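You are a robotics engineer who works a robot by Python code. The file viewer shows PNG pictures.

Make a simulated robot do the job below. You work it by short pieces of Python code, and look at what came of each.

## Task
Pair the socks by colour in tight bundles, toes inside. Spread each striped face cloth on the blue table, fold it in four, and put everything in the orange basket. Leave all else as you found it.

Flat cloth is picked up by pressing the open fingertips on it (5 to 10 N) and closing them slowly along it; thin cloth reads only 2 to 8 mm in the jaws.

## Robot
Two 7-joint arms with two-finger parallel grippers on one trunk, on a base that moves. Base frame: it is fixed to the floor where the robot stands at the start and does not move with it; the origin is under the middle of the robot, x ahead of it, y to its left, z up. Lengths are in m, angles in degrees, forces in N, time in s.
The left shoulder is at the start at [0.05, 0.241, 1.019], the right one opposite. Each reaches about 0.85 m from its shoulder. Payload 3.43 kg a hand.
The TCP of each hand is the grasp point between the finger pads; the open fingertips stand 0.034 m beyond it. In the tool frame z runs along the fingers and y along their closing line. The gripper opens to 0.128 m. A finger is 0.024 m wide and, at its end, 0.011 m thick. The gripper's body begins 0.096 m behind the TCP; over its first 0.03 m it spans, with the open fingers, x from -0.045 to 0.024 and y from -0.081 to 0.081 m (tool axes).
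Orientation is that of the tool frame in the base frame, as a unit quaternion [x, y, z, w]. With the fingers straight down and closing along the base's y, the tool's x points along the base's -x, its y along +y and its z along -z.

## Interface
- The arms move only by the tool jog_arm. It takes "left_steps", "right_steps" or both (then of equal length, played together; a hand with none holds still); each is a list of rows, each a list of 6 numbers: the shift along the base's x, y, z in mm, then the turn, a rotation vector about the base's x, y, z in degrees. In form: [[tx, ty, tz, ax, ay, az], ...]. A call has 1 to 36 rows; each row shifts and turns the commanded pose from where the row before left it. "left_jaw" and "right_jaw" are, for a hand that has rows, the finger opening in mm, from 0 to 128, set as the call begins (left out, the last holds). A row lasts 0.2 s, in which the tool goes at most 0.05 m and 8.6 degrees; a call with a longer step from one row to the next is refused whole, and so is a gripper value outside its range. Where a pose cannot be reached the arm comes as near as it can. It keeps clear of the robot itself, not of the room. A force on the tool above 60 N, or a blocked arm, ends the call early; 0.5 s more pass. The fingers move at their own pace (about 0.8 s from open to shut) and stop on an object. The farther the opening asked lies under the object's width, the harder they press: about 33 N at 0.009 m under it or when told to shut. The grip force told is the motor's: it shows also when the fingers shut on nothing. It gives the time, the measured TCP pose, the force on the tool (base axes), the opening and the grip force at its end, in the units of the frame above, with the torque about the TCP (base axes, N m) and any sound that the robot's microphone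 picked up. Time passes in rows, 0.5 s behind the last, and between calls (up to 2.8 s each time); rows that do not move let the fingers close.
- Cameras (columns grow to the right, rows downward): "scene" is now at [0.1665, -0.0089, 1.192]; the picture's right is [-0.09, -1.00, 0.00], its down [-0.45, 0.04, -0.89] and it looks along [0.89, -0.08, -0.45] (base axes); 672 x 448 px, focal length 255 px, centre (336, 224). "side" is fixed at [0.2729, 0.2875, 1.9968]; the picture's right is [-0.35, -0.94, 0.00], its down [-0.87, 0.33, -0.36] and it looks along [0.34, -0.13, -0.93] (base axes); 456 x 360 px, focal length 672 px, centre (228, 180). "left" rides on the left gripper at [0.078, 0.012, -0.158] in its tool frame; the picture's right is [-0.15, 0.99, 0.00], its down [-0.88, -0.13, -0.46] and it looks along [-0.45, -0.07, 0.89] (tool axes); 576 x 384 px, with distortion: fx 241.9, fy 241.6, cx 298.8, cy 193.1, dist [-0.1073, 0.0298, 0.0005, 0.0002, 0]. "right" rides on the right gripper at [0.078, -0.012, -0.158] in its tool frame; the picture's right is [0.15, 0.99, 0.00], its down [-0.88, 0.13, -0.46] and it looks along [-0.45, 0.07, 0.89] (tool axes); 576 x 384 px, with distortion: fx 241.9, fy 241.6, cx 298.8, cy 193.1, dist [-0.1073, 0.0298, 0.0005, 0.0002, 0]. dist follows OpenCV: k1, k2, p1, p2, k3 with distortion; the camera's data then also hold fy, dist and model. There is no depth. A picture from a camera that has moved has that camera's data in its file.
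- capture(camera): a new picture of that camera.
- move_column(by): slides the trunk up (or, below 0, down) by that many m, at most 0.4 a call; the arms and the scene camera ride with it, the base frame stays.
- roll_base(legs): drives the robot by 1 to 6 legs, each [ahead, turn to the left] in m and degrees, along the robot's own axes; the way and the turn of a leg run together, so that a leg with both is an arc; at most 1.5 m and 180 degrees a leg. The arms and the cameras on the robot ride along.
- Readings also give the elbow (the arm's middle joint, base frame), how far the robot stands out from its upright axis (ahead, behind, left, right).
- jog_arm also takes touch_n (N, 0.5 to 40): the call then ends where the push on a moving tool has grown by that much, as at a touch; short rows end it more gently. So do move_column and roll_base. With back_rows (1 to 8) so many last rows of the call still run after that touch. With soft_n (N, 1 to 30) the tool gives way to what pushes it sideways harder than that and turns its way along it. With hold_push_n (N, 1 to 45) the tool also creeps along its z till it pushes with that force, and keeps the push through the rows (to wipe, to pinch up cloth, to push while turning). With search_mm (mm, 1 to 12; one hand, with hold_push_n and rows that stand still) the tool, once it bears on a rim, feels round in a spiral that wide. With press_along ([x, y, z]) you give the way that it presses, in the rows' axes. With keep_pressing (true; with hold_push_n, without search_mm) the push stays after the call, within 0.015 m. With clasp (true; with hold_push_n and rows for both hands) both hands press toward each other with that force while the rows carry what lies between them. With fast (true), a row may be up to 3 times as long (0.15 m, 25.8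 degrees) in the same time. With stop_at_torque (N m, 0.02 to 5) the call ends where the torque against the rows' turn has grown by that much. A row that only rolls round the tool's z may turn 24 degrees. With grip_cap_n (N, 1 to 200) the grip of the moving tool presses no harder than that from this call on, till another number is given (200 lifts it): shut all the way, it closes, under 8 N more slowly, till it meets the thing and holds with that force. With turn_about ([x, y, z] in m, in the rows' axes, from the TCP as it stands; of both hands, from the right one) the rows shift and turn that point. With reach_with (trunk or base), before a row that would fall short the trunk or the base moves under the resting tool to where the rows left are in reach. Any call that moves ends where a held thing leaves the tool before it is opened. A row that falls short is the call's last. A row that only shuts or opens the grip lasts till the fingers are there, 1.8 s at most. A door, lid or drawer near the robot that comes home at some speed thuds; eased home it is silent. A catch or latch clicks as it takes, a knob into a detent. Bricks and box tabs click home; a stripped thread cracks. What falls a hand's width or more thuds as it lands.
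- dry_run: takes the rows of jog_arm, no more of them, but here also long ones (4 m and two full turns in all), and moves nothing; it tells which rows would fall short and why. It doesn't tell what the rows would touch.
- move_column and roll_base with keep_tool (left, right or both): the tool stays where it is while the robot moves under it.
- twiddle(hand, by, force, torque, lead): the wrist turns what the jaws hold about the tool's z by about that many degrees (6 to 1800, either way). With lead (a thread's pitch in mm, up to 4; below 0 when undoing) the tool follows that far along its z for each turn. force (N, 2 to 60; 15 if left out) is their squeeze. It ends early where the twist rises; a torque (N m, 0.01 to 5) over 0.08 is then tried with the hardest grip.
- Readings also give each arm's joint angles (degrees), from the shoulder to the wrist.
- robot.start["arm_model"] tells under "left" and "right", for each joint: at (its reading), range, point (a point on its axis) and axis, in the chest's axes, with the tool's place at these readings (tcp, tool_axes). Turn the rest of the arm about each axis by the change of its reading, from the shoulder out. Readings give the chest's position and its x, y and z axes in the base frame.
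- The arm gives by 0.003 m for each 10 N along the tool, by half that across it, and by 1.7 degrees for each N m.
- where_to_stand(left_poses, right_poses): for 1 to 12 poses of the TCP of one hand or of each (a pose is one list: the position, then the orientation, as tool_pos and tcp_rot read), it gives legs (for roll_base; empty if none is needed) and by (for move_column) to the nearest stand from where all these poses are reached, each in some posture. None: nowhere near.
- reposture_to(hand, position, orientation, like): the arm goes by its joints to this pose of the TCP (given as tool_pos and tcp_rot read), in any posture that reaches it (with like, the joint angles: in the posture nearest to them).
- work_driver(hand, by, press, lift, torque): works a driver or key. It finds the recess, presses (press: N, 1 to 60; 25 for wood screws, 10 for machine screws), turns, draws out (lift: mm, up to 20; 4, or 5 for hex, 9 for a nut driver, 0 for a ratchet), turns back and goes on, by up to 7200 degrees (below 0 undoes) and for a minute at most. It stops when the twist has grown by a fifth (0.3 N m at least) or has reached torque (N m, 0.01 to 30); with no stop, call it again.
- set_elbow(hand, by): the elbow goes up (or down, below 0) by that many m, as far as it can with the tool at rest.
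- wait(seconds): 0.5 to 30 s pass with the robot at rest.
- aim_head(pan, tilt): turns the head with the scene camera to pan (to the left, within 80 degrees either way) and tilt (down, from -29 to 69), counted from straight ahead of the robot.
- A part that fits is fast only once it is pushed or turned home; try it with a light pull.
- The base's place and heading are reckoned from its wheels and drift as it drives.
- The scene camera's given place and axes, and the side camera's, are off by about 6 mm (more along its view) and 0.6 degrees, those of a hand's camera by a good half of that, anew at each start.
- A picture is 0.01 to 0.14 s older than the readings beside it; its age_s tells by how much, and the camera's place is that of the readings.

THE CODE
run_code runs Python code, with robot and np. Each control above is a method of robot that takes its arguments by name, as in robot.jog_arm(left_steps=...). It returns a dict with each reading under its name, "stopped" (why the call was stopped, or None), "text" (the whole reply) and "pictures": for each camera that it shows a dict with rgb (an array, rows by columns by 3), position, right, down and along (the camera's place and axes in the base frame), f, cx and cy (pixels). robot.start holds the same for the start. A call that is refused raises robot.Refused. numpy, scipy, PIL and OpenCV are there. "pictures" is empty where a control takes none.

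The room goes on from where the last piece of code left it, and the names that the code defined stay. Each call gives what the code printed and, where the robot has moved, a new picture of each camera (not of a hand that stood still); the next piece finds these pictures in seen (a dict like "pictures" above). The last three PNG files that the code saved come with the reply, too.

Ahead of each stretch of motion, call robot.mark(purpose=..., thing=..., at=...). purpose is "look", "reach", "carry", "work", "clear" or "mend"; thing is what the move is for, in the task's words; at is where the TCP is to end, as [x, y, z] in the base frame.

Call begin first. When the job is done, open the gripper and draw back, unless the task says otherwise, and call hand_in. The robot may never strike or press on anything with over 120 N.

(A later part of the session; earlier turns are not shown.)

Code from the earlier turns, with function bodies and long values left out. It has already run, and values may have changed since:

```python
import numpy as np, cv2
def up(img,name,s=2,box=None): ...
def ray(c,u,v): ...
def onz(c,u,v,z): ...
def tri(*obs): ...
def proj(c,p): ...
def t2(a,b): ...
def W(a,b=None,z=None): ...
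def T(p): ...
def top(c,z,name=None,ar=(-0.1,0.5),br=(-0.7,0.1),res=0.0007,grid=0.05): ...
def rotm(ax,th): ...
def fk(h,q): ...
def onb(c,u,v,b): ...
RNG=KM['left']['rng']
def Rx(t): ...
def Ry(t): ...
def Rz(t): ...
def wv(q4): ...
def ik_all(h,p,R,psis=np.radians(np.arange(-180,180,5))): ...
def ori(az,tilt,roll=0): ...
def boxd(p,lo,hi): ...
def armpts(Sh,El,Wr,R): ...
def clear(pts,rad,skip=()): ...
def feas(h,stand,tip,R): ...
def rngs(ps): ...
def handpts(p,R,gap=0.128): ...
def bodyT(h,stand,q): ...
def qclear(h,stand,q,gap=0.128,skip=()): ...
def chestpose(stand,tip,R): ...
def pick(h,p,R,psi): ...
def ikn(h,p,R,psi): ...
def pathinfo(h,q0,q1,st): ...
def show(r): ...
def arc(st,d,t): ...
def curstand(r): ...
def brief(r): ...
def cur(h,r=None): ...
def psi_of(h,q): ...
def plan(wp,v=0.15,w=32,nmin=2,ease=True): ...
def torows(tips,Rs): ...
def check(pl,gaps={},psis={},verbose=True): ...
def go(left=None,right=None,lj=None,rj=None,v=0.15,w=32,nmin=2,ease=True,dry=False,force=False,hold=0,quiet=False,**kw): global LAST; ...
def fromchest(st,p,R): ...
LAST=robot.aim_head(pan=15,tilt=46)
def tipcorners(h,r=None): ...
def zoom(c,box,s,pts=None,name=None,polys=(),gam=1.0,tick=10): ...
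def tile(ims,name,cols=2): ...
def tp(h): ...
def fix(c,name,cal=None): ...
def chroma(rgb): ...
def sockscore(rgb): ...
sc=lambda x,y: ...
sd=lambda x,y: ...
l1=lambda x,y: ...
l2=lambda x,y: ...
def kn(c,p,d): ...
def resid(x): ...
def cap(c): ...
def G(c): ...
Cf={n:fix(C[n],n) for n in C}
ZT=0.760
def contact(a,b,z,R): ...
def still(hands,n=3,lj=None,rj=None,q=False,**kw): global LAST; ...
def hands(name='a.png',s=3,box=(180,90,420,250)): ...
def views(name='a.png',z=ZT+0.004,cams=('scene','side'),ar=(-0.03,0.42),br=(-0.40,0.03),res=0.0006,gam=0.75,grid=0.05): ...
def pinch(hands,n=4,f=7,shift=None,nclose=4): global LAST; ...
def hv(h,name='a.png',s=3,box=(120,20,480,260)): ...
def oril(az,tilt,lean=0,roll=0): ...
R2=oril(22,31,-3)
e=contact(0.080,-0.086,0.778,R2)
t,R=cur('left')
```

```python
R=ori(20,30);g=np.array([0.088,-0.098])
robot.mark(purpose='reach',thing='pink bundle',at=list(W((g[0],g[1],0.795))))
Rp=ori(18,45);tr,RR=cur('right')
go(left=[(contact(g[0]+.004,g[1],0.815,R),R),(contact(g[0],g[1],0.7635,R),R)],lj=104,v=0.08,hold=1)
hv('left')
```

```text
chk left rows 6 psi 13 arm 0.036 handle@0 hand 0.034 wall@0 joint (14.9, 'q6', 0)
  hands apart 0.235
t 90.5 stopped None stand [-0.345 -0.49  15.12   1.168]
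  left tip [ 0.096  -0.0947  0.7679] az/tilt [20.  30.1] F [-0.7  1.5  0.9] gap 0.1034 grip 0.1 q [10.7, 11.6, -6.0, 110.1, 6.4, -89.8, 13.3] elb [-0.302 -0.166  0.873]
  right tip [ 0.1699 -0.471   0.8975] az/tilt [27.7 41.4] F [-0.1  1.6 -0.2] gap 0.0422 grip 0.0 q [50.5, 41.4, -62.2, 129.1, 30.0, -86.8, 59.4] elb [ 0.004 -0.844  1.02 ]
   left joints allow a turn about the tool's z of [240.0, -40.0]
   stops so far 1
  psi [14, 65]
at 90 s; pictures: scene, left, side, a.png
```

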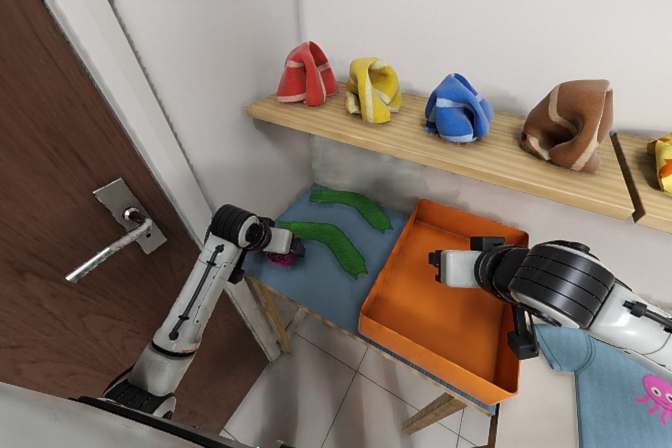

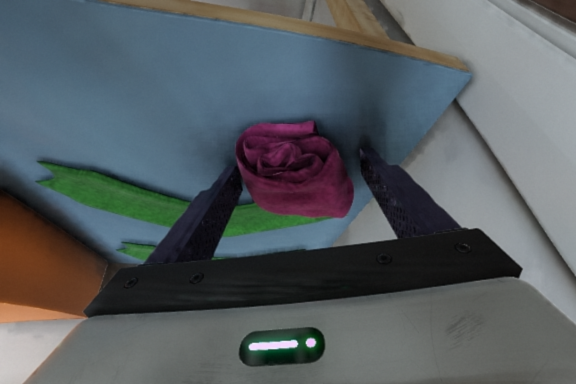

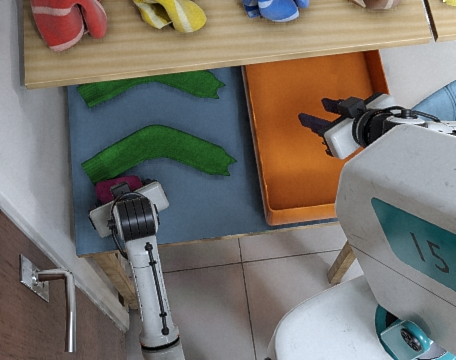

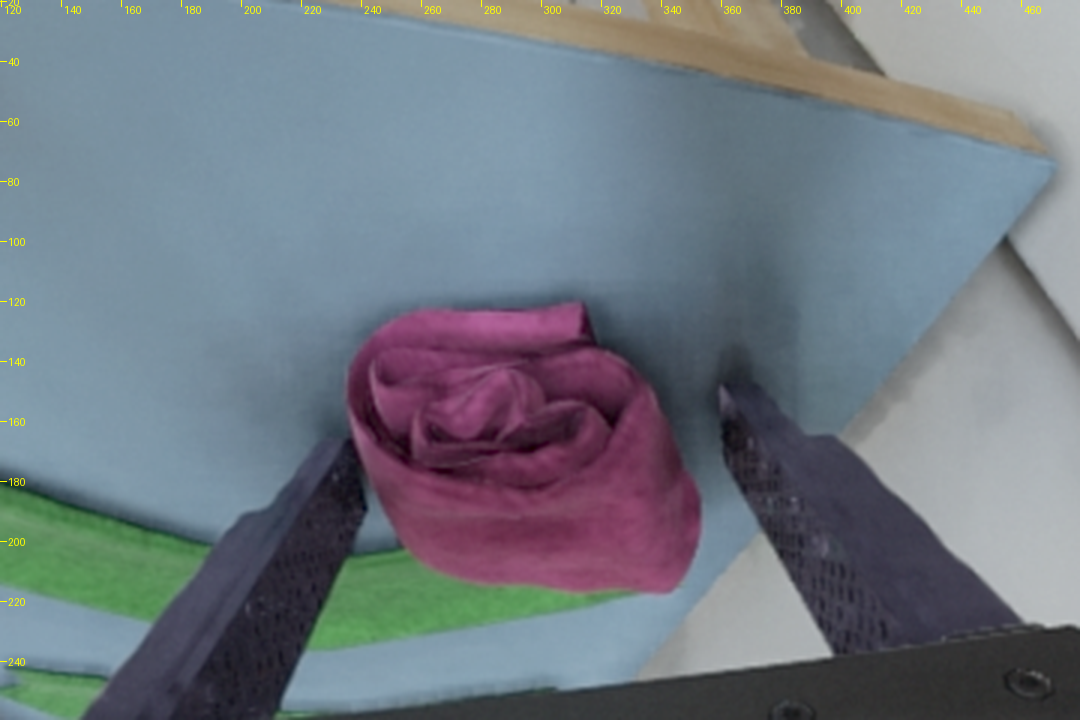

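```python
t,R=cur('left')
go(left=[(t+[0.002,-0.006,0],R)],lj=28,v=0.02,hold=4,quiet=True);brief(LAST);hv('left')
robot.mark(purpose='carry',thing='pink bundle',at=list(W((0.25,-0.425,0.80))))
tr,RR=cur('right');Rp=ori(18,45)
go(left=[(t+[0.005,-0.012,0.03],R),((0.13,-0.2,0.865),ori(10,33))],right=[(tr+[0,-0.04,0],RR),((0.16,-0.63,0.885),Rp)],v=0.12,hold=1)
hv('left','b.png')
```

```text
t 92.3 stopped None stand [-0.345 -0.49  15.12   1.168]
  left tip [ 0.0983 -0.1003  0.7683] az/tilt [20.2 30.2] F [-0.7  3.9  0.8] gap 0.0476 grip 0.7 q [10.9, 11.0, -6.8, 110.0, 5.6, -90.0, 13.8] elb [-0.3   -0.169  0.873]
  right tip [ 0.1699 -0.471   0.8975] az/tilt [27.7 41.4] F [-0.2  1.6 -0.3] gap 0.0422 grip 0.0 q [50.5, 41.4, -62.2, 129.1, 30.0, -86.8, 59.4] elb [ 0.004 -0.844  1.02 ]
   left joints allow a turn about the tool's z of [240.0, -40.0]
   stops so far 1
  chk left rows 8 psi 13 arm 0.046 handle@1 hand 0.052 wall@0 joint (10.8, 'q6', 8)
  chk right rows 8 psi 65 arm 0.078 shelf@0 hand 0.037 bR@7 joint (1.2, 'q4', 8)
  hands apart 0.246
t 94.8 stopped None stand [-0.345 -0.49  15.12   1.168]
  left tip [ 0.129  -0.2002  0.8658] az/tilt [10.  33.1] F [0.1 4.2 1.5] gap 0.0286 grip 0.2 q [22.1, 4.5, -17.1, 117.1, 3.7, -104.5, 14.5] elb [-0.235 -0.192  0.889]
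  right tip [ 0.1596 -0.6295  0.8852] az/tilt [18.2 45.4] F [ 0.4  1.1 -0.8] gap 0.0422 grip 0.1 q [32.8, 75.6, -54.8, 143.0, 23.7, -67.6, 70.5] elb [-0.099 -0.98   1.096]
   left joints allow a turn about the tool's z of [270.0, -50.0]
   right joints allow a turn about the tool's z of [180.0, -250.0]
   stops so far 1
  psi [11, 86]
at 96 s; pictures: scene, right, left, side, a.png, b.png
```

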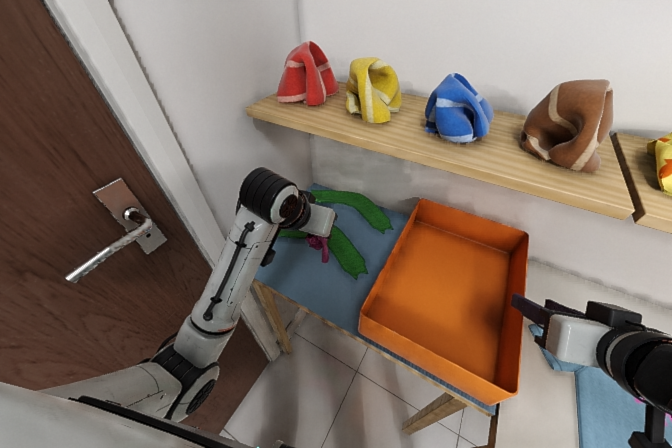

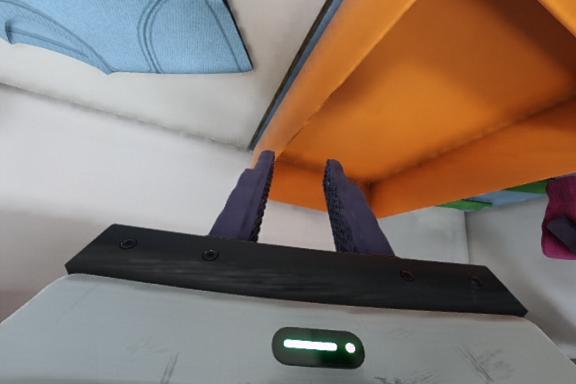

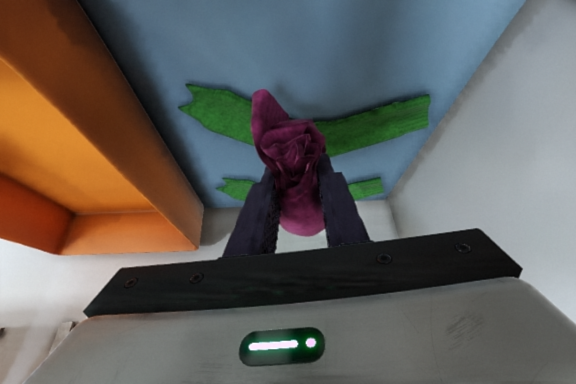

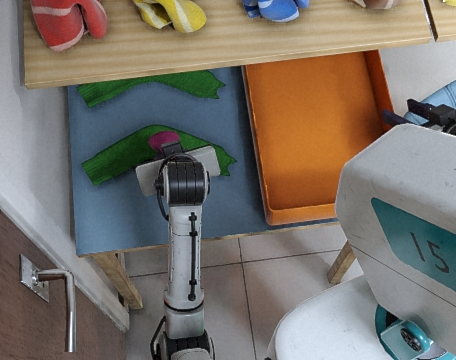

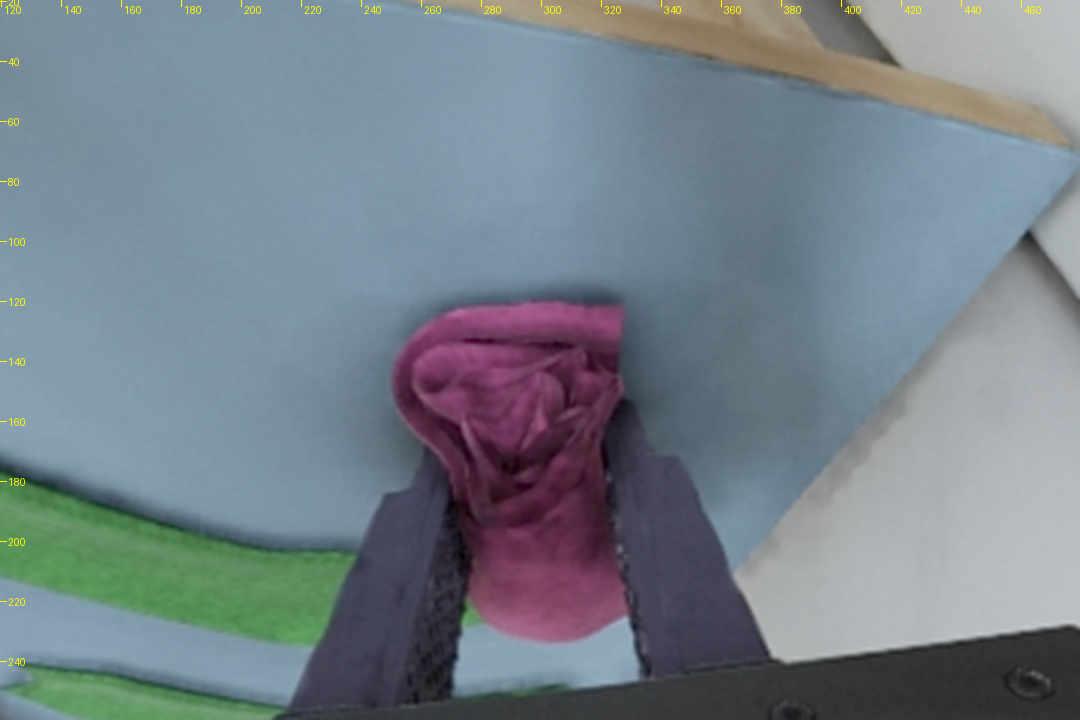

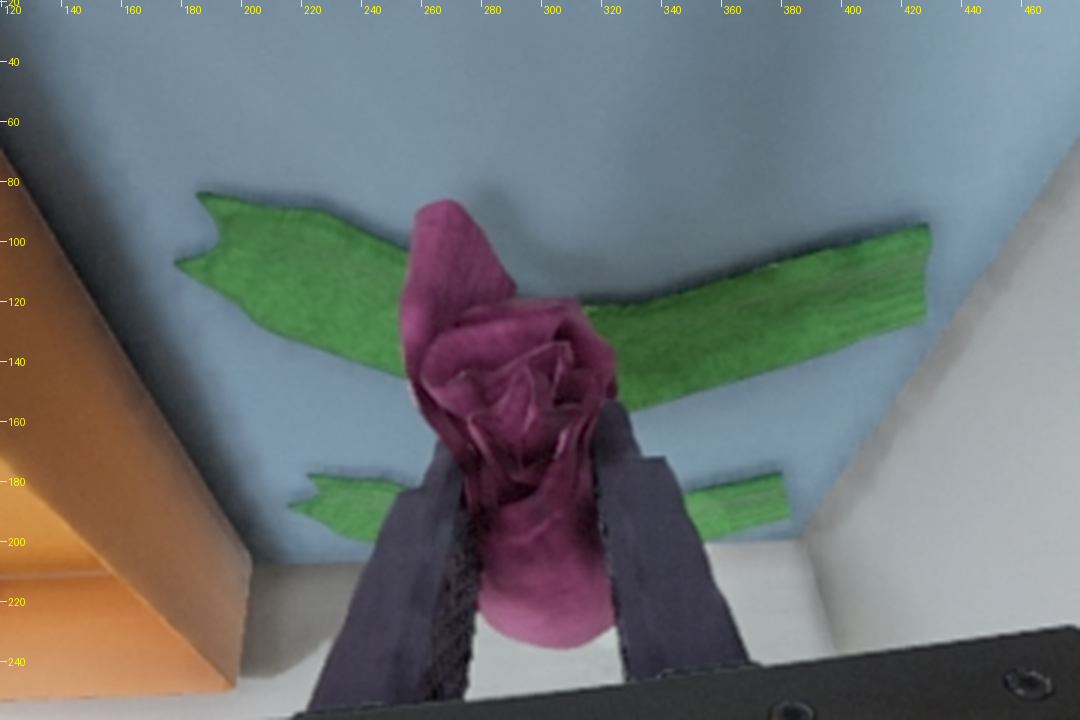

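```python
wp=[((0.19,-0.31,0.912),ori(3,42)),((0.245,-0.412,0.90),ori(0,46)),((0.295,-0.416,0.835),ori(0,47)),((0.312,-0.437,0.80),ori(0,43)),((0.32,-0.472,0.7745),ori(0,39))]
pl=go(left=wp,dry=True,v=0.13)
go(left=wp,v=0.13,hold=1)
hv('left')
```

```text
chk left rows 18 psi 11 arm 0.033 shelf@11 hand 0.011 bL@14 joint (-4.0, 'q2', 18)
  hands apart 0.062
  dry: left hand would fall short: row 18 (row 18: the arm would meet the robot's body; short by 0.01 m and 1.0 degrees; the last pose is in reach with the trunk moved by -0.1 m; with reach_with the robot looks for a place from which the rows are in reach)
  chk left rows 18 psi 11 arm 0.033 shelf@11 hand 0.011 bL@14 joint (-4.0, 'q2', 18)
  hands apart 0.062
  dry: left hand would fall short: row 18 (row 18: the arm would meet the robot's body; short by 0.01 m and 1.0 degrees; the last pose is in reach with the trunk moved by -0.1 m; with reach_with the robot looks for a place from which the rows are in reach)
Traceback (most recent call last):
  File "code49", line 4, in <module>
    go(left=wp,v=0.13,hold=1)
    ~~^^^^^^^^^^^^^^^^^^^^^^^
  File "code20", line 62, in go
    if not force and('every row' not in dr or min(worst.values())<0.0): raise RuntimeError('not run')
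                                                                        ^^^^^^^^^^^^^^^^^^^^^^^^^^^^^
RuntimeError: not run
at 96 s; pictures: scene, side
```

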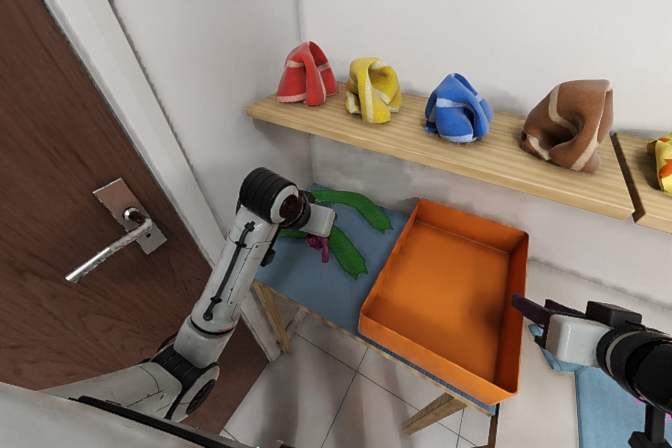

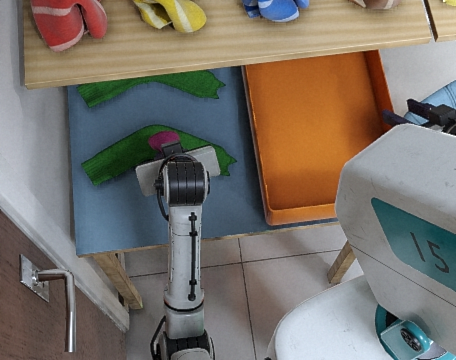

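```python
for azf,af in((-8,0.31),(-12,0.31),(-12,0.30)):
    wp=[((0.19,-0.31,0.912),ori(0,42)),((0.24,-0.412,0.90),ori(-4,45)),((af-.022,-0.417,0.835),ori(-5,45)),((af-.006,-0.437,0.80),ori(azf+3,41)),((af,-0.470,0.7745),ori(azf,37))]
    pl=plan({'left':wp},v=0.13);w=check(pl);d=robot.dry_run(left_steps=torows(*pl['left']))['text'];print(d)
    if 'every row' in d and w['left']>0.005:
        go(left=wp,v=0.13,hold=1);hv('left');break
```

```text
chk left rows 17 psi 11 arm 0.031 shelf@14 hand 0.010 bL@13 joint (-0.4, 'q2', 17)
  hands apart 0.071
every row is in reach
  chk left rows 17 psi 11 arm 0.031 shelf@14 hand 0.010 bL@13 joint (-0.4, 'q2', 17)
  hands apart 0.071
t 98.3 stopped stopped in row 2 (left hand): the arm was blocked (upper arm on something outside); the commanded pose is now the measured one stand [-0.345 -0.49  15.109  1.168]
  left tip [ 0.1271 -0.2106  0.8593] az/tilt [ 8.2 32.7] F [-0.6  3.4 -0.3] gap 0.0286 grip 0.7 q [37.8, 31.1, -43.8, 117.2, 28.5, -94.8, 46.1] elb [-0.226 -0.054  0.961]
  right tip [ 0.1595 -0.629   0.8836] az/tilt [18.2 45.3] F [-0.4  2.4 -0.9] gap 0.0422 grip 0.1 q [32.8, 75.4, -55.0, 142.9, 23.6, -67.8, 70.4] elb [-0.098 -0.979  1.095]
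   left joints allow a turn about the tool's z of [280.0, -160.0]
   the left forearm leant on something, up to 33 N 
   hardest press of base, trunk or arm so far 63 N
   stops so far 2
   stopped in row 2 (left hand) the arm was blocked (upper arm on something outside); the commanded pose is now the measured one
  psi [48, 86]
at 99 s; hardest press of base, trunk or arm so far: 63 N; pictures: scene, left, side, a.png
```

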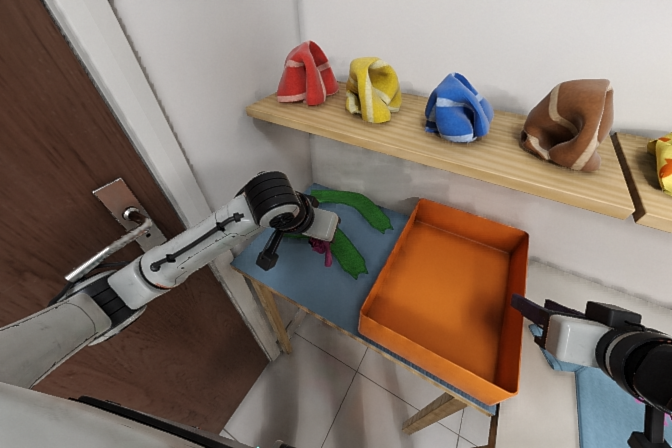

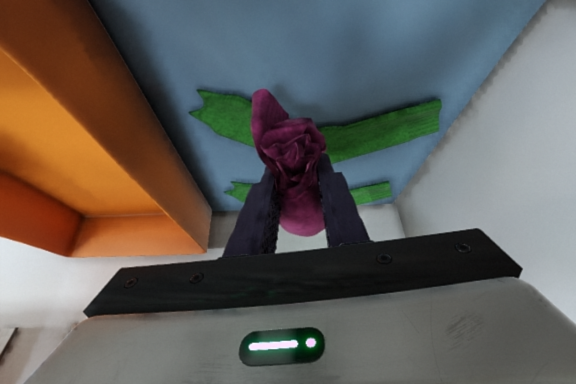

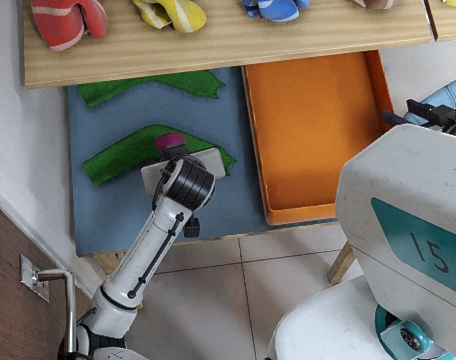

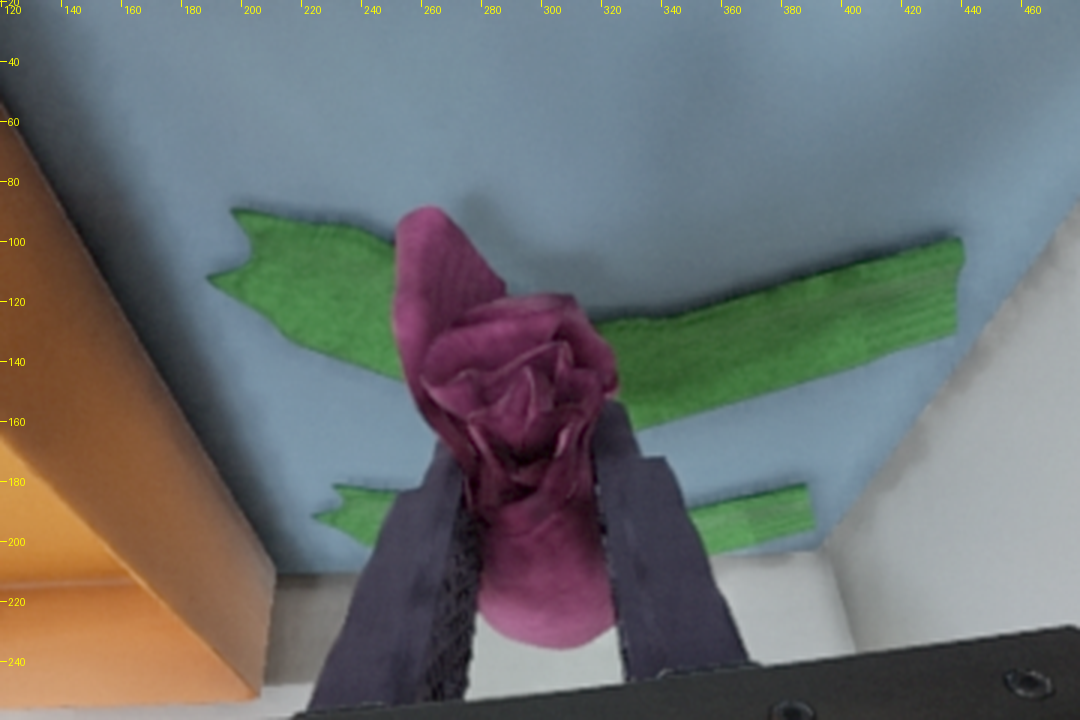

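```python
robot.mark(purpose='mend',thing='left elbow',at=LAST['left_tool_pos'])
LAST=robot.set_elbow(hand='left',by=-0.066);brief(LAST);print(psi_of('left',LAST['left_joint angles']))
tile([zoom(Cf['scene'],(50,160,190,300),5),zoom(cap('scene'),(50,160,190,300),5),zoom(Cf['side'],(0,240,120,360),5),zoom(cap('side'),(0,240,120,360),5)],'a.png')
st=curstand(LAST)
for tip,az,tl in [((0.31,-0.47,0.7745),-8,37),((0.2,-0.47,0.7745),-8,30),((0.2,-0.47,0.7745),-20,30),((0.1,-0.47,0.7745),-15,25),((0.2,-0.44,0.7745),-12,30),((0.28,-0.45,0.7745),-20,35)]:
    print(tip,az,tl,[np.degrees(ikn('left',*chestpose(st,tip,ori(az,tl)),ps))[[1,3,5]].round(0) for ps in(15,30,45)])
```

```text
t 99.7 stopped None stand [-0.345 -0.49  15.12   1.168]
  left tip [ 0.1267 -0.2104  0.8586] az/tilt [ 8.2 32.6] F [-0.4  1.7 -0.2] gap 0.0286 grip 0.6 q [24.6, 12.9, -24.4, 117.1, 12.1, -102.6, 24.7] elb [-0.238 -0.147  0.899]
  right tip [ 0.1596 -0.6292  0.8838] az/tilt [18.1 45.4] F [ 0.   1.6 -0.4] gap 0.0422 grip 0.1 q [32.8, 75.4, -54.9, 142.9, 23.6, -67.7, 70.4] elb [-0.098 -0.979  1.095]
   hardest press of base, trunk or arm so far 63 N
   stops so far 2
21.519826782107984
(0.31, -0.47, 0.7745) -8 37 [array([-22.,  47., -60.]), array([-18.,  47., -60.]), array([-15.,  47., -58.])]
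(0.2, -0.47, 0.7745) -8 30 [array([-14.,  78., -83.]), array([ -8.,  78., -82.]), array([ -4.,  78., -79.])]
(0.2, -0.47, 0.7745) -20 30 [array([-12.,  79., -81.]), array([ -5.,  79., -79.]), array([ -1.,  79., -75.])]
(0.1, -0.47, 0.7745) -15 25 [array([ -7.,  99., -96.]), array([ -1.,  99., -94.]), array([  4.,  99., -90.])]
(0.2, -0.44, 0.7745) -12 30 [array([-10.,  82., -83.]), array([ -3.,  82., -81.]), array([  2.,  82., -78.])]
(0.28, -0.45, 0.7745) -20 35 [array([-14.,  61., -67.]), array([ -9.,  61., -65.]), array([ -5.,  61., -61.])]
at 100 s; hardest press of base, trunk or arm so far: 63 N; pictures: scene, side, a.png
```

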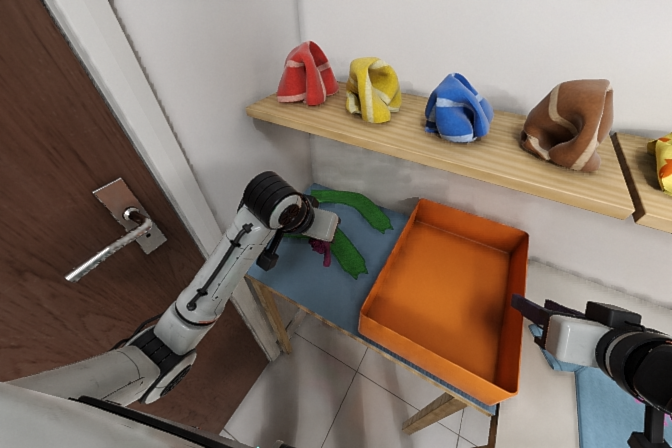

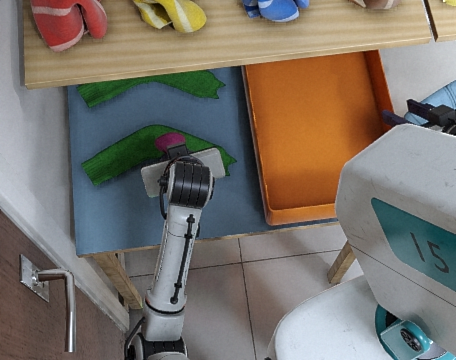

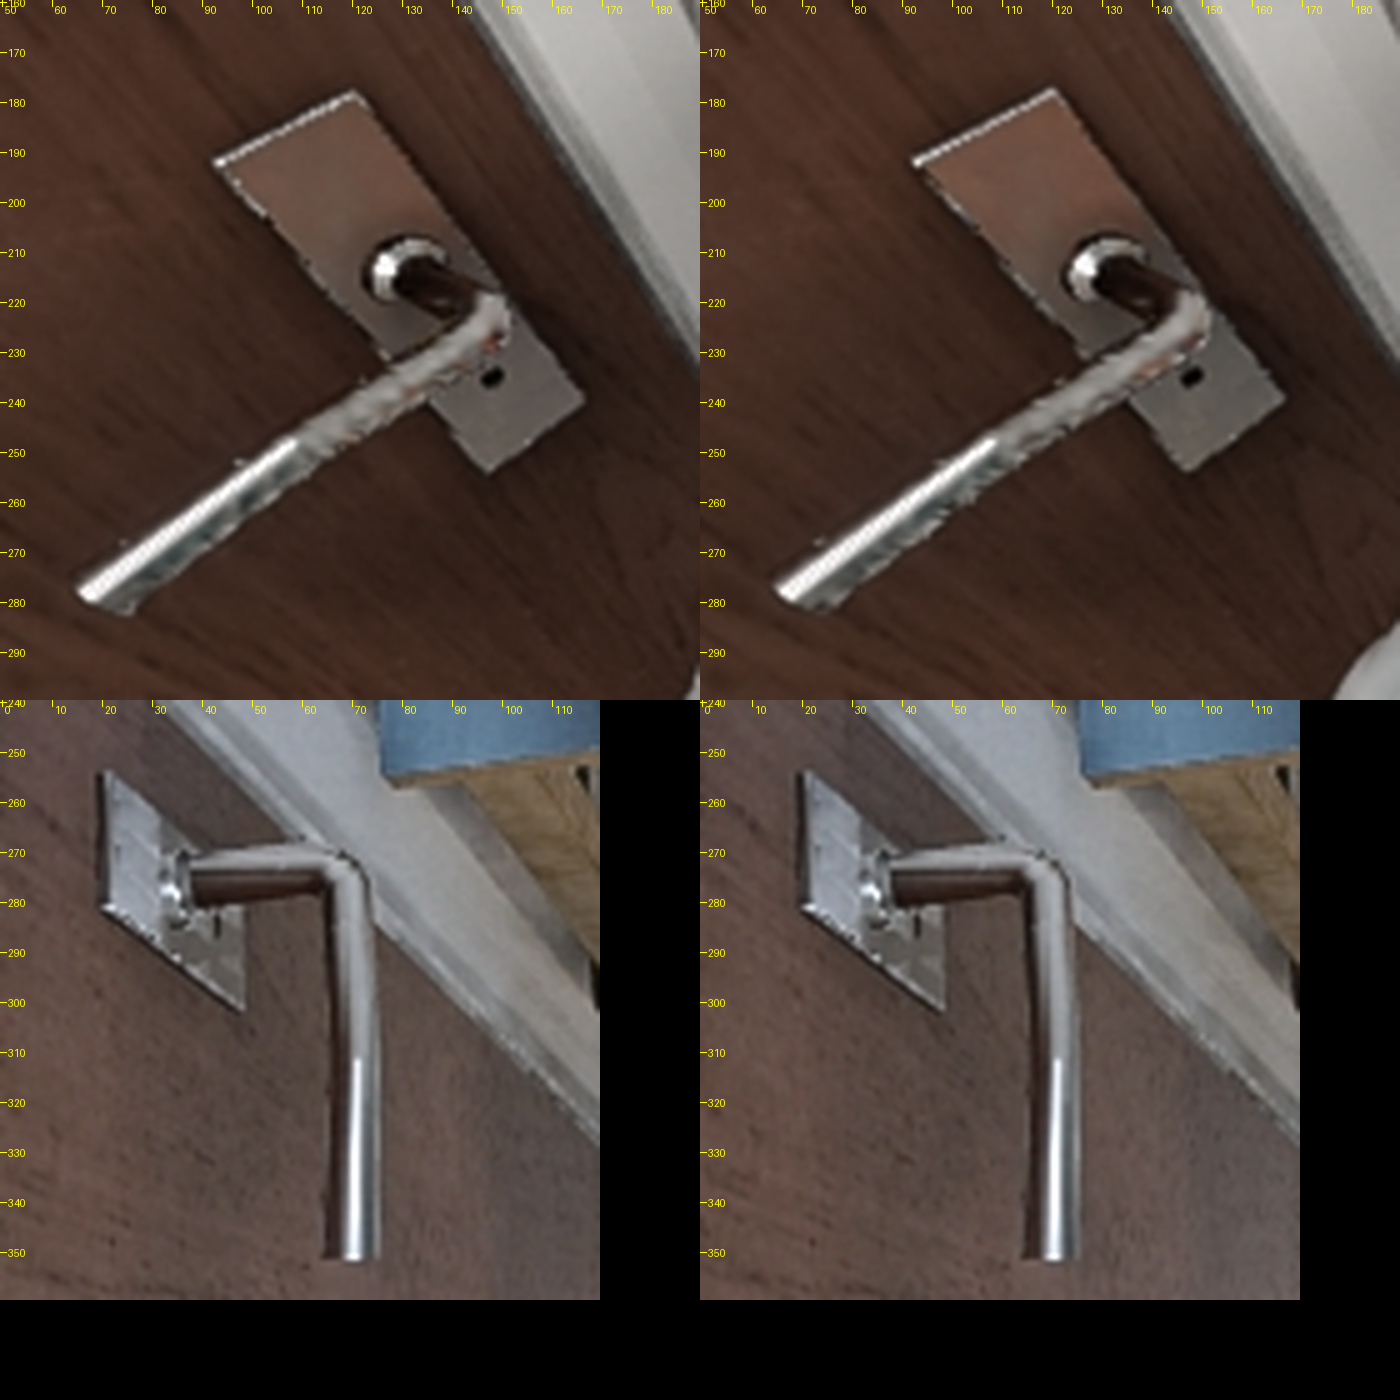

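```python
def qpath(h,pl,psi=None):
    st=curstand(LAST);psi=psi_of(h,LAST[h+'_joint angles']) if psi is None else psi
    return np.array([np.degrees(q) if q is not None else np.full(7,np.nan) for q in (ikn(h,*chestpose(st,t,R),psi) for t,R in zip(*pl[h]))])
_go=go
def go(left=None,right=None,q2min=-7,mgn=6,**kw):
    if left is not None:
        wp={h:x for h,x in(('left',left),('right',right)) if x is not None}
        Q=qpath('left',plan(wp,kw.get('v',.15),kw.get('w',32)));m=np.minimum(Q-np.degrees(RNG[:,0]),np.degrees(RNG[:,1])-Q)
        bad=np.isnan(Q).any() or Q[:,1].min()<q2min or m.min()<mgn
        if bad or kw.get('dry'): print('  left q2 min %.1f margins'%np.nanmin(Q[:,1]),np.nanmin(m,0).round(0))
        if bad and not kw.get('dry'): raise RuntimeError('left arm near its limits: not run')
    return _go(left=left,right=right,**kw)
wp=[((0.16,-0.31,0.912),ori(-8,39)),((0.175,-0.405,0.905),ori(-15,40))]
wp2=[((0.18,-0.411,0.845),oril(-17,35,3)),((0.178,-0.425,0.805),oril(-15,31,2)),((0.177,-0.445,0.7735),ori(-12,29))]
robot.mark(purpose='carry',thing='pink bundle',at=list(W((0.16,-0.44,0.80))))
pl=go(left=wp+wp2,dry=True,v=0.13);print(qpath('left',pl).round(0))
```

```text
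left q2 min -6.0 margins [ 91.  17.  98.  27. 148.  12. 147.]
  chk left rows 15 psi 22 arm 0.046 handle@2 hand 0.007 bL@11 joint (11.5, 'q6', 3)
  hands apart 0.082
  dry: every row is in reach
[[  25.   13.  -24.  117.   12. -103.   25.]
 [  26.   12.  -25.  117.   12. -103.   24.]
 [  27.   11.  -26.  117.   13. -103.   23.]
 [  30.   10.  -28.  117.   14. -103.   22.]
 [  31.    8.  -29.  117.   15. -103.   20.]
 [  32.    7.  -31.  116.   16. -101.   18.]
 [  33.    5.  -34.  115.   15. -100.   19.]
 [  34.    2.  -37.  112.   13.  -98.   20.]
 [  35.   -0.  -40.  110.   12.  -97.   20.]
 [  35.   -1.  -41.  108.   13.  -96.   19.]
 [  34.   -2.  -42.  105.   12.  -94.   18.]
 [  33.   -2.  -44.  101.   11.  -91.   16.]
 [  33.   -3.  -45.   96.   10.  -90.   18.]
 [  33.   -4.  -47.   92.   10.  -88.   21.]
 [  32.   -5.  -48.   88.    9.  -86.   24.]
 [  32.   -6.  -49.   87.    9.  -85.   25.]]
at 100 s; hardest press of base, trunk or arm so far: 63 N; pictures: scene, side
```

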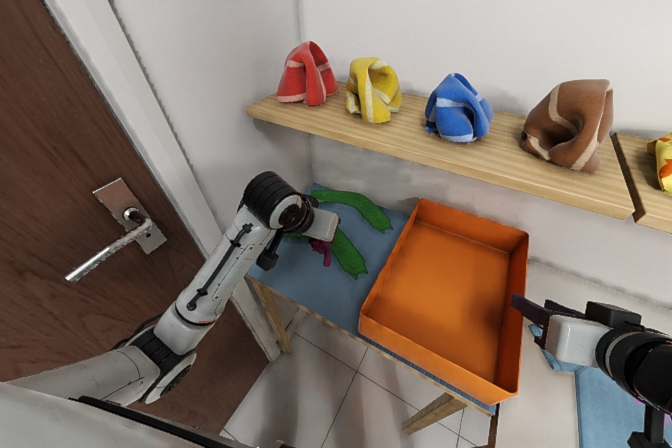

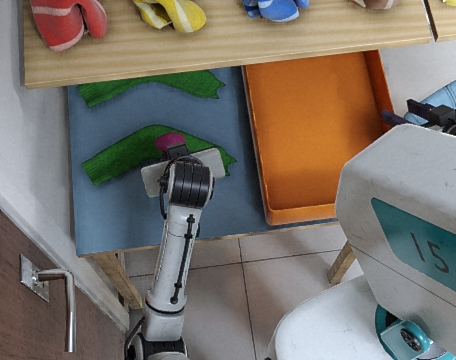

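```python
go(left=wp+wp2[:1],v=0.13)
if not LAST['stopped']:
    hv('left','b.png',s=2)
    go(left=wp2[1:],v=0.08,hold=1)
    hv('left')
```

```text
chk left rows 12 psi 22 arm 0.046 handle@2 hand 0.006 bL@12 joint (11.5, 'q6', 3)
  hands apart 0.104
t 103.2 stopped None stand [-0.345 -0.49  15.12   1.168]
  left tip [ 0.1803 -0.4114  0.8456] az/tilt [-13.2  35.2] F [-1.2  1.5  2.2] gap 0.0286 grip 0.6 q [33.1, -1.5, -43.9, 100.1, 11.1, -90.8, 16.7] elb [-0.18  -0.218  0.916]
  right tip [ 0.1594 -0.6293  0.8839] az/tilt [18.1 45.3] F [ 0.   1.6 -0.5] gap 0.0422 grip 0.0 q [32.8, 75.4, -54.9, 143.0, 23.6, -67.8, 70.4] elb [-0.098 -0.979  1.095]
   left joints allow a turn about the tool's z of [280.0, -50.0]
   hardest press of base, trunk or arm so far 63 N
   stops so far 2
  psi [22, 85]
  chk left rows 7 psi 22 arm 0.066 bL@7 hand 0.006 bL@1 joint (17.2, 'q2', 7)
  hands apart 0.082
t 107.1 stopped None stand [-0.345 -0.49  15.12   1.168]
  left tip [ 0.1768 -0.4453  0.7747] az/tilt [-11.8  29. ] F [0.6 2.1 3.8] gap 0.0286 grip 1.2 q [30.9, -7.6, -46.6, 86.7, 6.8, -86.1, 22.7] elb [-0.183 -0.254  0.913]
  right tip [ 0.1593 -0.6292  0.8839] az/tilt [18.2 45.3] F [ 0.1  1.6 -0.5] gap 0.0422 grip 0.0 q [32.8, 75.4, -54.9, 142.9, 23.6, -67.7, 70.4] elb [-0.098 -0.979  1.095]
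   left joints allow a turn about the tool's z of [260.0, -30.0]
   hardest press of base, trunk or arm so far 63 N
   stops so far 2
  psi [18, 85]
at 107 s; hardest press of base, trunk or arm so far: 63 N; pictures: scene, left, side, b.png, a.png
```

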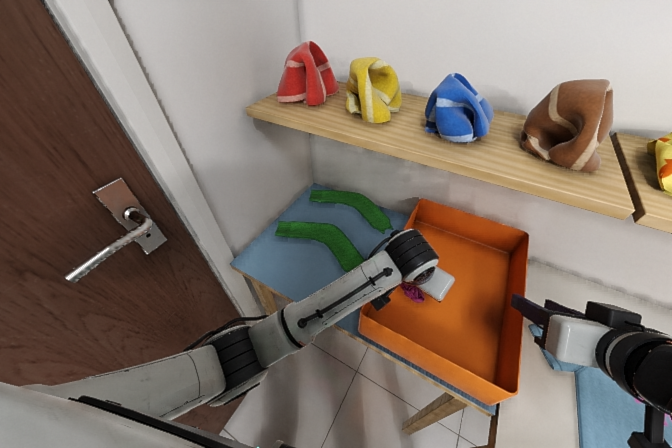

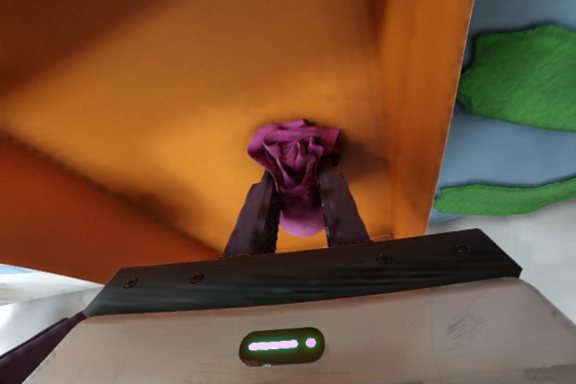

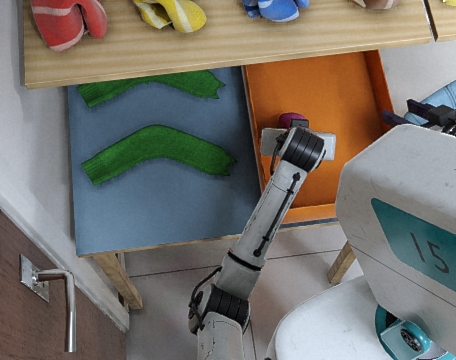

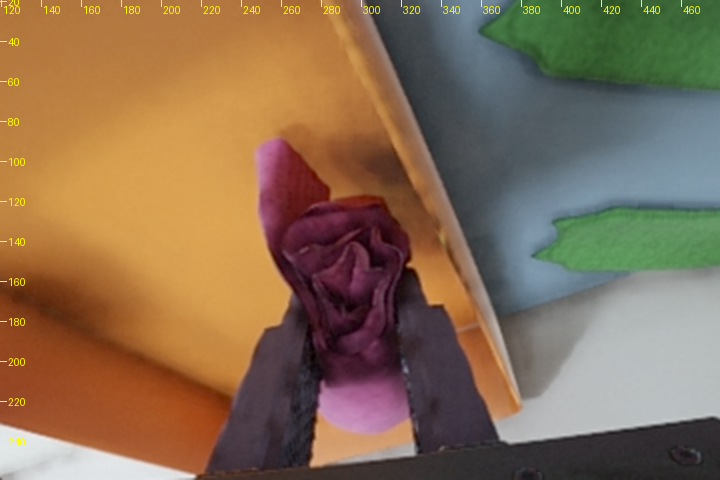

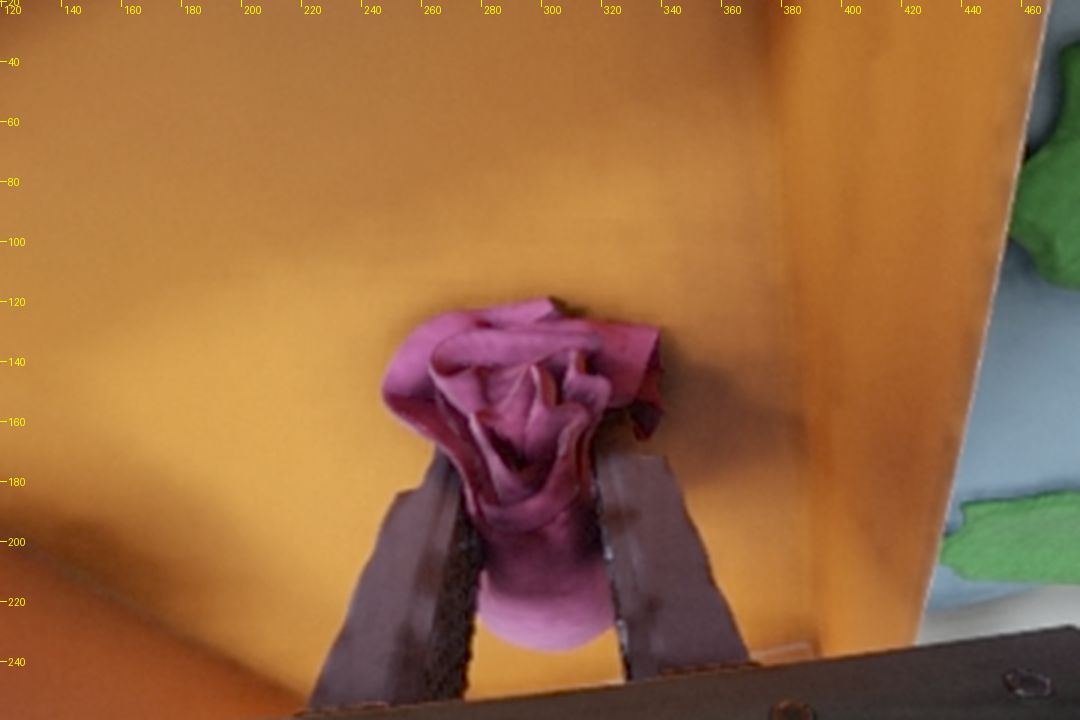

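```python
t,R=cur('left')
robot.mark(purpose='clear',thing='pink bundle',at=list(W(t+[0,0,0.12])))
go(left=[(t+[0,0,0.002],R)],lj=78,nmin=2,hold=3,quiet=True,q2min=-9)
go(left=[(t+[-0.004,0,0.04],R),(t+[0.0,0.008,0.09],ori(-12,34)),((0.19,-0.36,0.89),ori(-4,38)),((0.2,-0.2,0.86),ori(14,38))],v=0.15,q2min=-9)
zoom(cap('scene'),(375,240,465,320),10,gam=.7,name='b.png');zoom(cap('side'),(255,90,335,170),10,gam=.7,name='a.png')
```

```text
chk left rows 13 psi 18 arm 0.059 shelf@10 hand 0.008 bL@0 joint (14.7, 'q2', 3)
  hands apart 0.074
t 112.1 stopped None stand [-0.345 -0.49  15.12   1.168]
  left tip [ 0.1999 -0.1997  0.8606] az/tilt [13.7 38.1] F [-1.   2.6  0.6] gap 0.0782 grip 0.0 q [30.7, 9.0, -26.6, 103.5, 5.5, -92.5, 27.0] elb [-0.203 -0.161  0.913]
  right tip [ 0.1595 -0.6294  0.8838] az/tilt [18.1 45.3] F [ 0.   1.6 -0.4] gap 0.0422 grip 0.0 q [32.8, 75.4, -55.0, 142.9, 23.6, -67.7, 70.4] elb [-0.098 -0.979  1.095]
   left joints allow a turn about the tool's z of [280.0, -80.0]
   hardest press of base, trunk or arm so far 63 N
   stops so far 2
  psi [21, 86]
at 112 s; hardest press of base, trunk or arm so far: 63 N; pictures: scene, left, side, b.png, a.png
```

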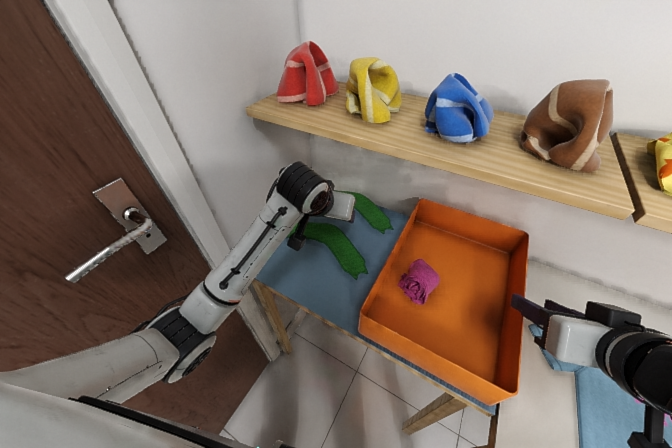

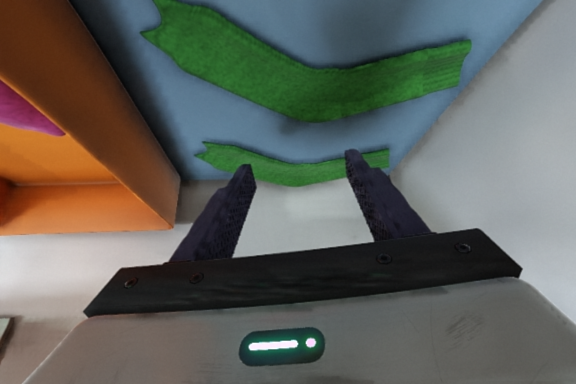

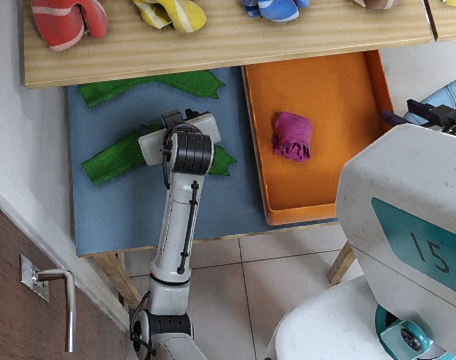

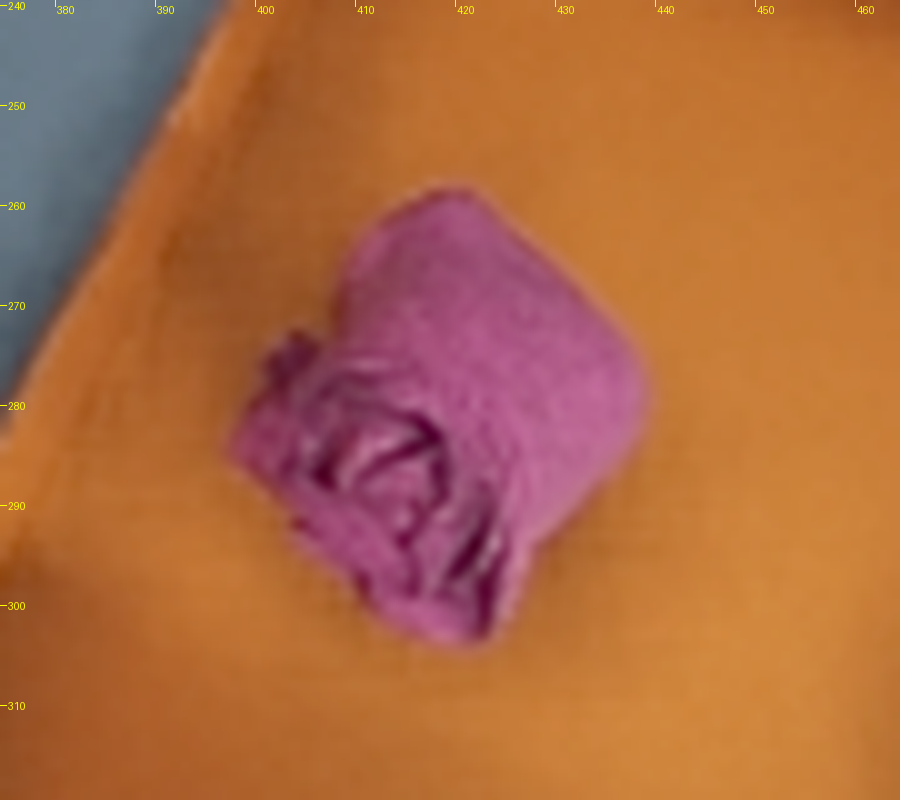

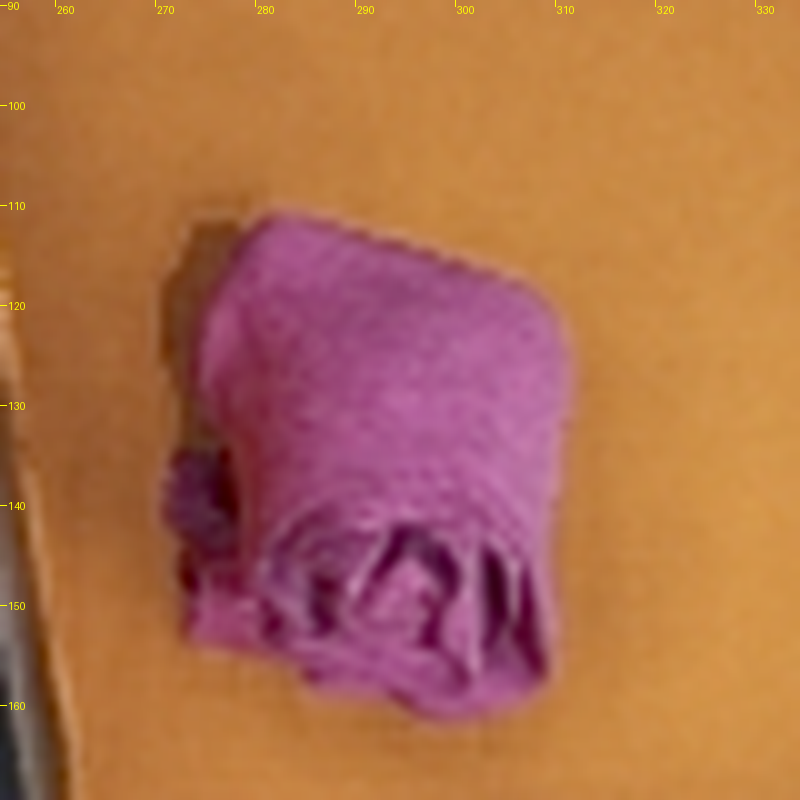

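```python
def posecheck(h,tip,R,psi,gap=0.04,st=None):
    st=st or curstand(LAST);q=ikn(h,*chestpose(st,tip,R),psi)
    if q is None:return None
    a,_=qclear(h,st,q);hp,hr=handpts(np.array(tip)-0.034*R[:,2],R,gap);b=min(clear(hp,hr,('table',)),clear(hp[6:],hr[6:]))
    return np.degrees(q).round(0),(round(a[0],3),a[1]),(round(b[0],3),b[1])
for dz in(0,-0.06):
    st=list(curstand(LAST));st[3]+=dz;print('dz',dz)
    for az,tl in[(10,34),(14,36),(16,38),(18,36)]:
        R=ori(az,tl);print(' R',az,tl,posecheck('right',contact(0.324,-0.270,0.763,R),R,50,st=st))
    for az,tl in[(23,36),(20,40)]:
        R=ori(az,tl);print(' L',az,tl,posecheck('left',contact(0.336,-0.064,0.763,R),R,15,st=st))
```

```text
dz 0
 R 10 34 None
 R 14 36 (array([ 64., -17., -62.,  25.,  20., -55.,  51.]), (0.026, 'shelf'), (0.019, 'bL'))
 R 16 38 (array([ 61., -14., -63.,  32.,  18., -56.,  52.]), (0.034, 'shelf'), (0.015, 'bL'))
 R 18 36 (array([ 63., -14., -62.,  30.,  22., -55.,  47.]), (0.027, 'shelf'), (0.018, 'bL'))
 L 23 36 (array([ 58.,   2., -16.,  31.,   4., -53.,  19.]), (0.031, 'shelf'), (0.021, 'wall'))
 L 20 40 (array([ 52.,   3., -16.,  40.,   4., -52.,  16.]), (0.031, 'handle'), (0.02, 'wall'))
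dz -0.06
 R 10 34 (array([ 69., -17., -60.,  30.,  23., -66.,  52.]), (0.026, 'shelf'), (0.023, 'bL'))
 R 14 36 (array([ 66., -12., -60.,  38.,  22., -66.,  51.]), (0.034, 'shelf'), (0.019, 'bL'))
 R 16 38 (array([ 64., -10., -61.,  44.,  20., -66.,  51.]), (0.04, 'shelf'), (0.015, 'bL'))
 R 18 36 (array([ 65., -10., -60.,  42.,  23., -66.,  47.]), (0.034, 'shelf'), (0.018, 'bL'))
 L 23 36 (array([ 58.,   3., -16.,  42.,   4., -64.,  18.]), (0.034, 'shelf'), (0.021, 'wall'))
 L 20 40 (array([ 53.,   4., -15.,  50.,   5., -62.,  15.]), (0.036, 'handle'), (0.02, 'wall'))
at 112 s; hardest press of base, trunk or arm so far: 63 N; pictures: none, as the robot has not moved
```

```python
RL=ori(23,37);RR=ori(15,38);gl=(0.337,-0.062);gr=(0.323,-0.272)
robot.mark(purpose='reach',thing='rear green sock',at=list(W((*gl,0.79))))
wl=[((0.235,-0.13,0.85),ori(20,38)),((0.28,-0.085,0.825),RL),(contact(gl[0]-.004,gl[1]-.002,0.785,RL),RL),(contact(*gl,0.766,RL),RL)]
wr=[((0.19,-0.46,0.89),ori(20,44)),((0.255,-0.31,0.86),ori(17,42)),(contact(gr[0]-.006,gr[1]+.002,0.792,RR),RR),(contact(*gr,0.766,RR),RR)]
pl=go(left=wl,right=wr,lj=32,rj=32,dry=True)
print(check(pl,{'left':32,'right':32},psis={'right':60,'left':17}))
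```

```text
left q2 min 3.5 margins [ 97.  27. 120.  31. 156.  23. 145.]
  chk left rows 17 psi 21 arm -0.005 shelf@13 hand 0.020 wall@17 joint (22.6, 'q6', 0)
  chk right rows 17 psi 86 arm 0.000 shelf@14 hand 0.018 bL@11 joint (1.1, 'q4', 0)
  hands apart 0.027
  dry: every row is in reach
  chk left rows 17 psi 17 arm -0.005 shelf@13 hand 0.020 wall@17 joint (22.3, 'q6', 0)
  chk right rows 17 psi 60 arm 0.000 shelf@14 hand 0.018 bL@11 joint (1.1, 'q4', 0)
  hands apart 0.027
{'left': -0.0047446653404645545, 'right': 0.00014177431451472405}
at 112 s; hardest press of base, trunk or arm so far: 63 N; pictures: scene, side
```

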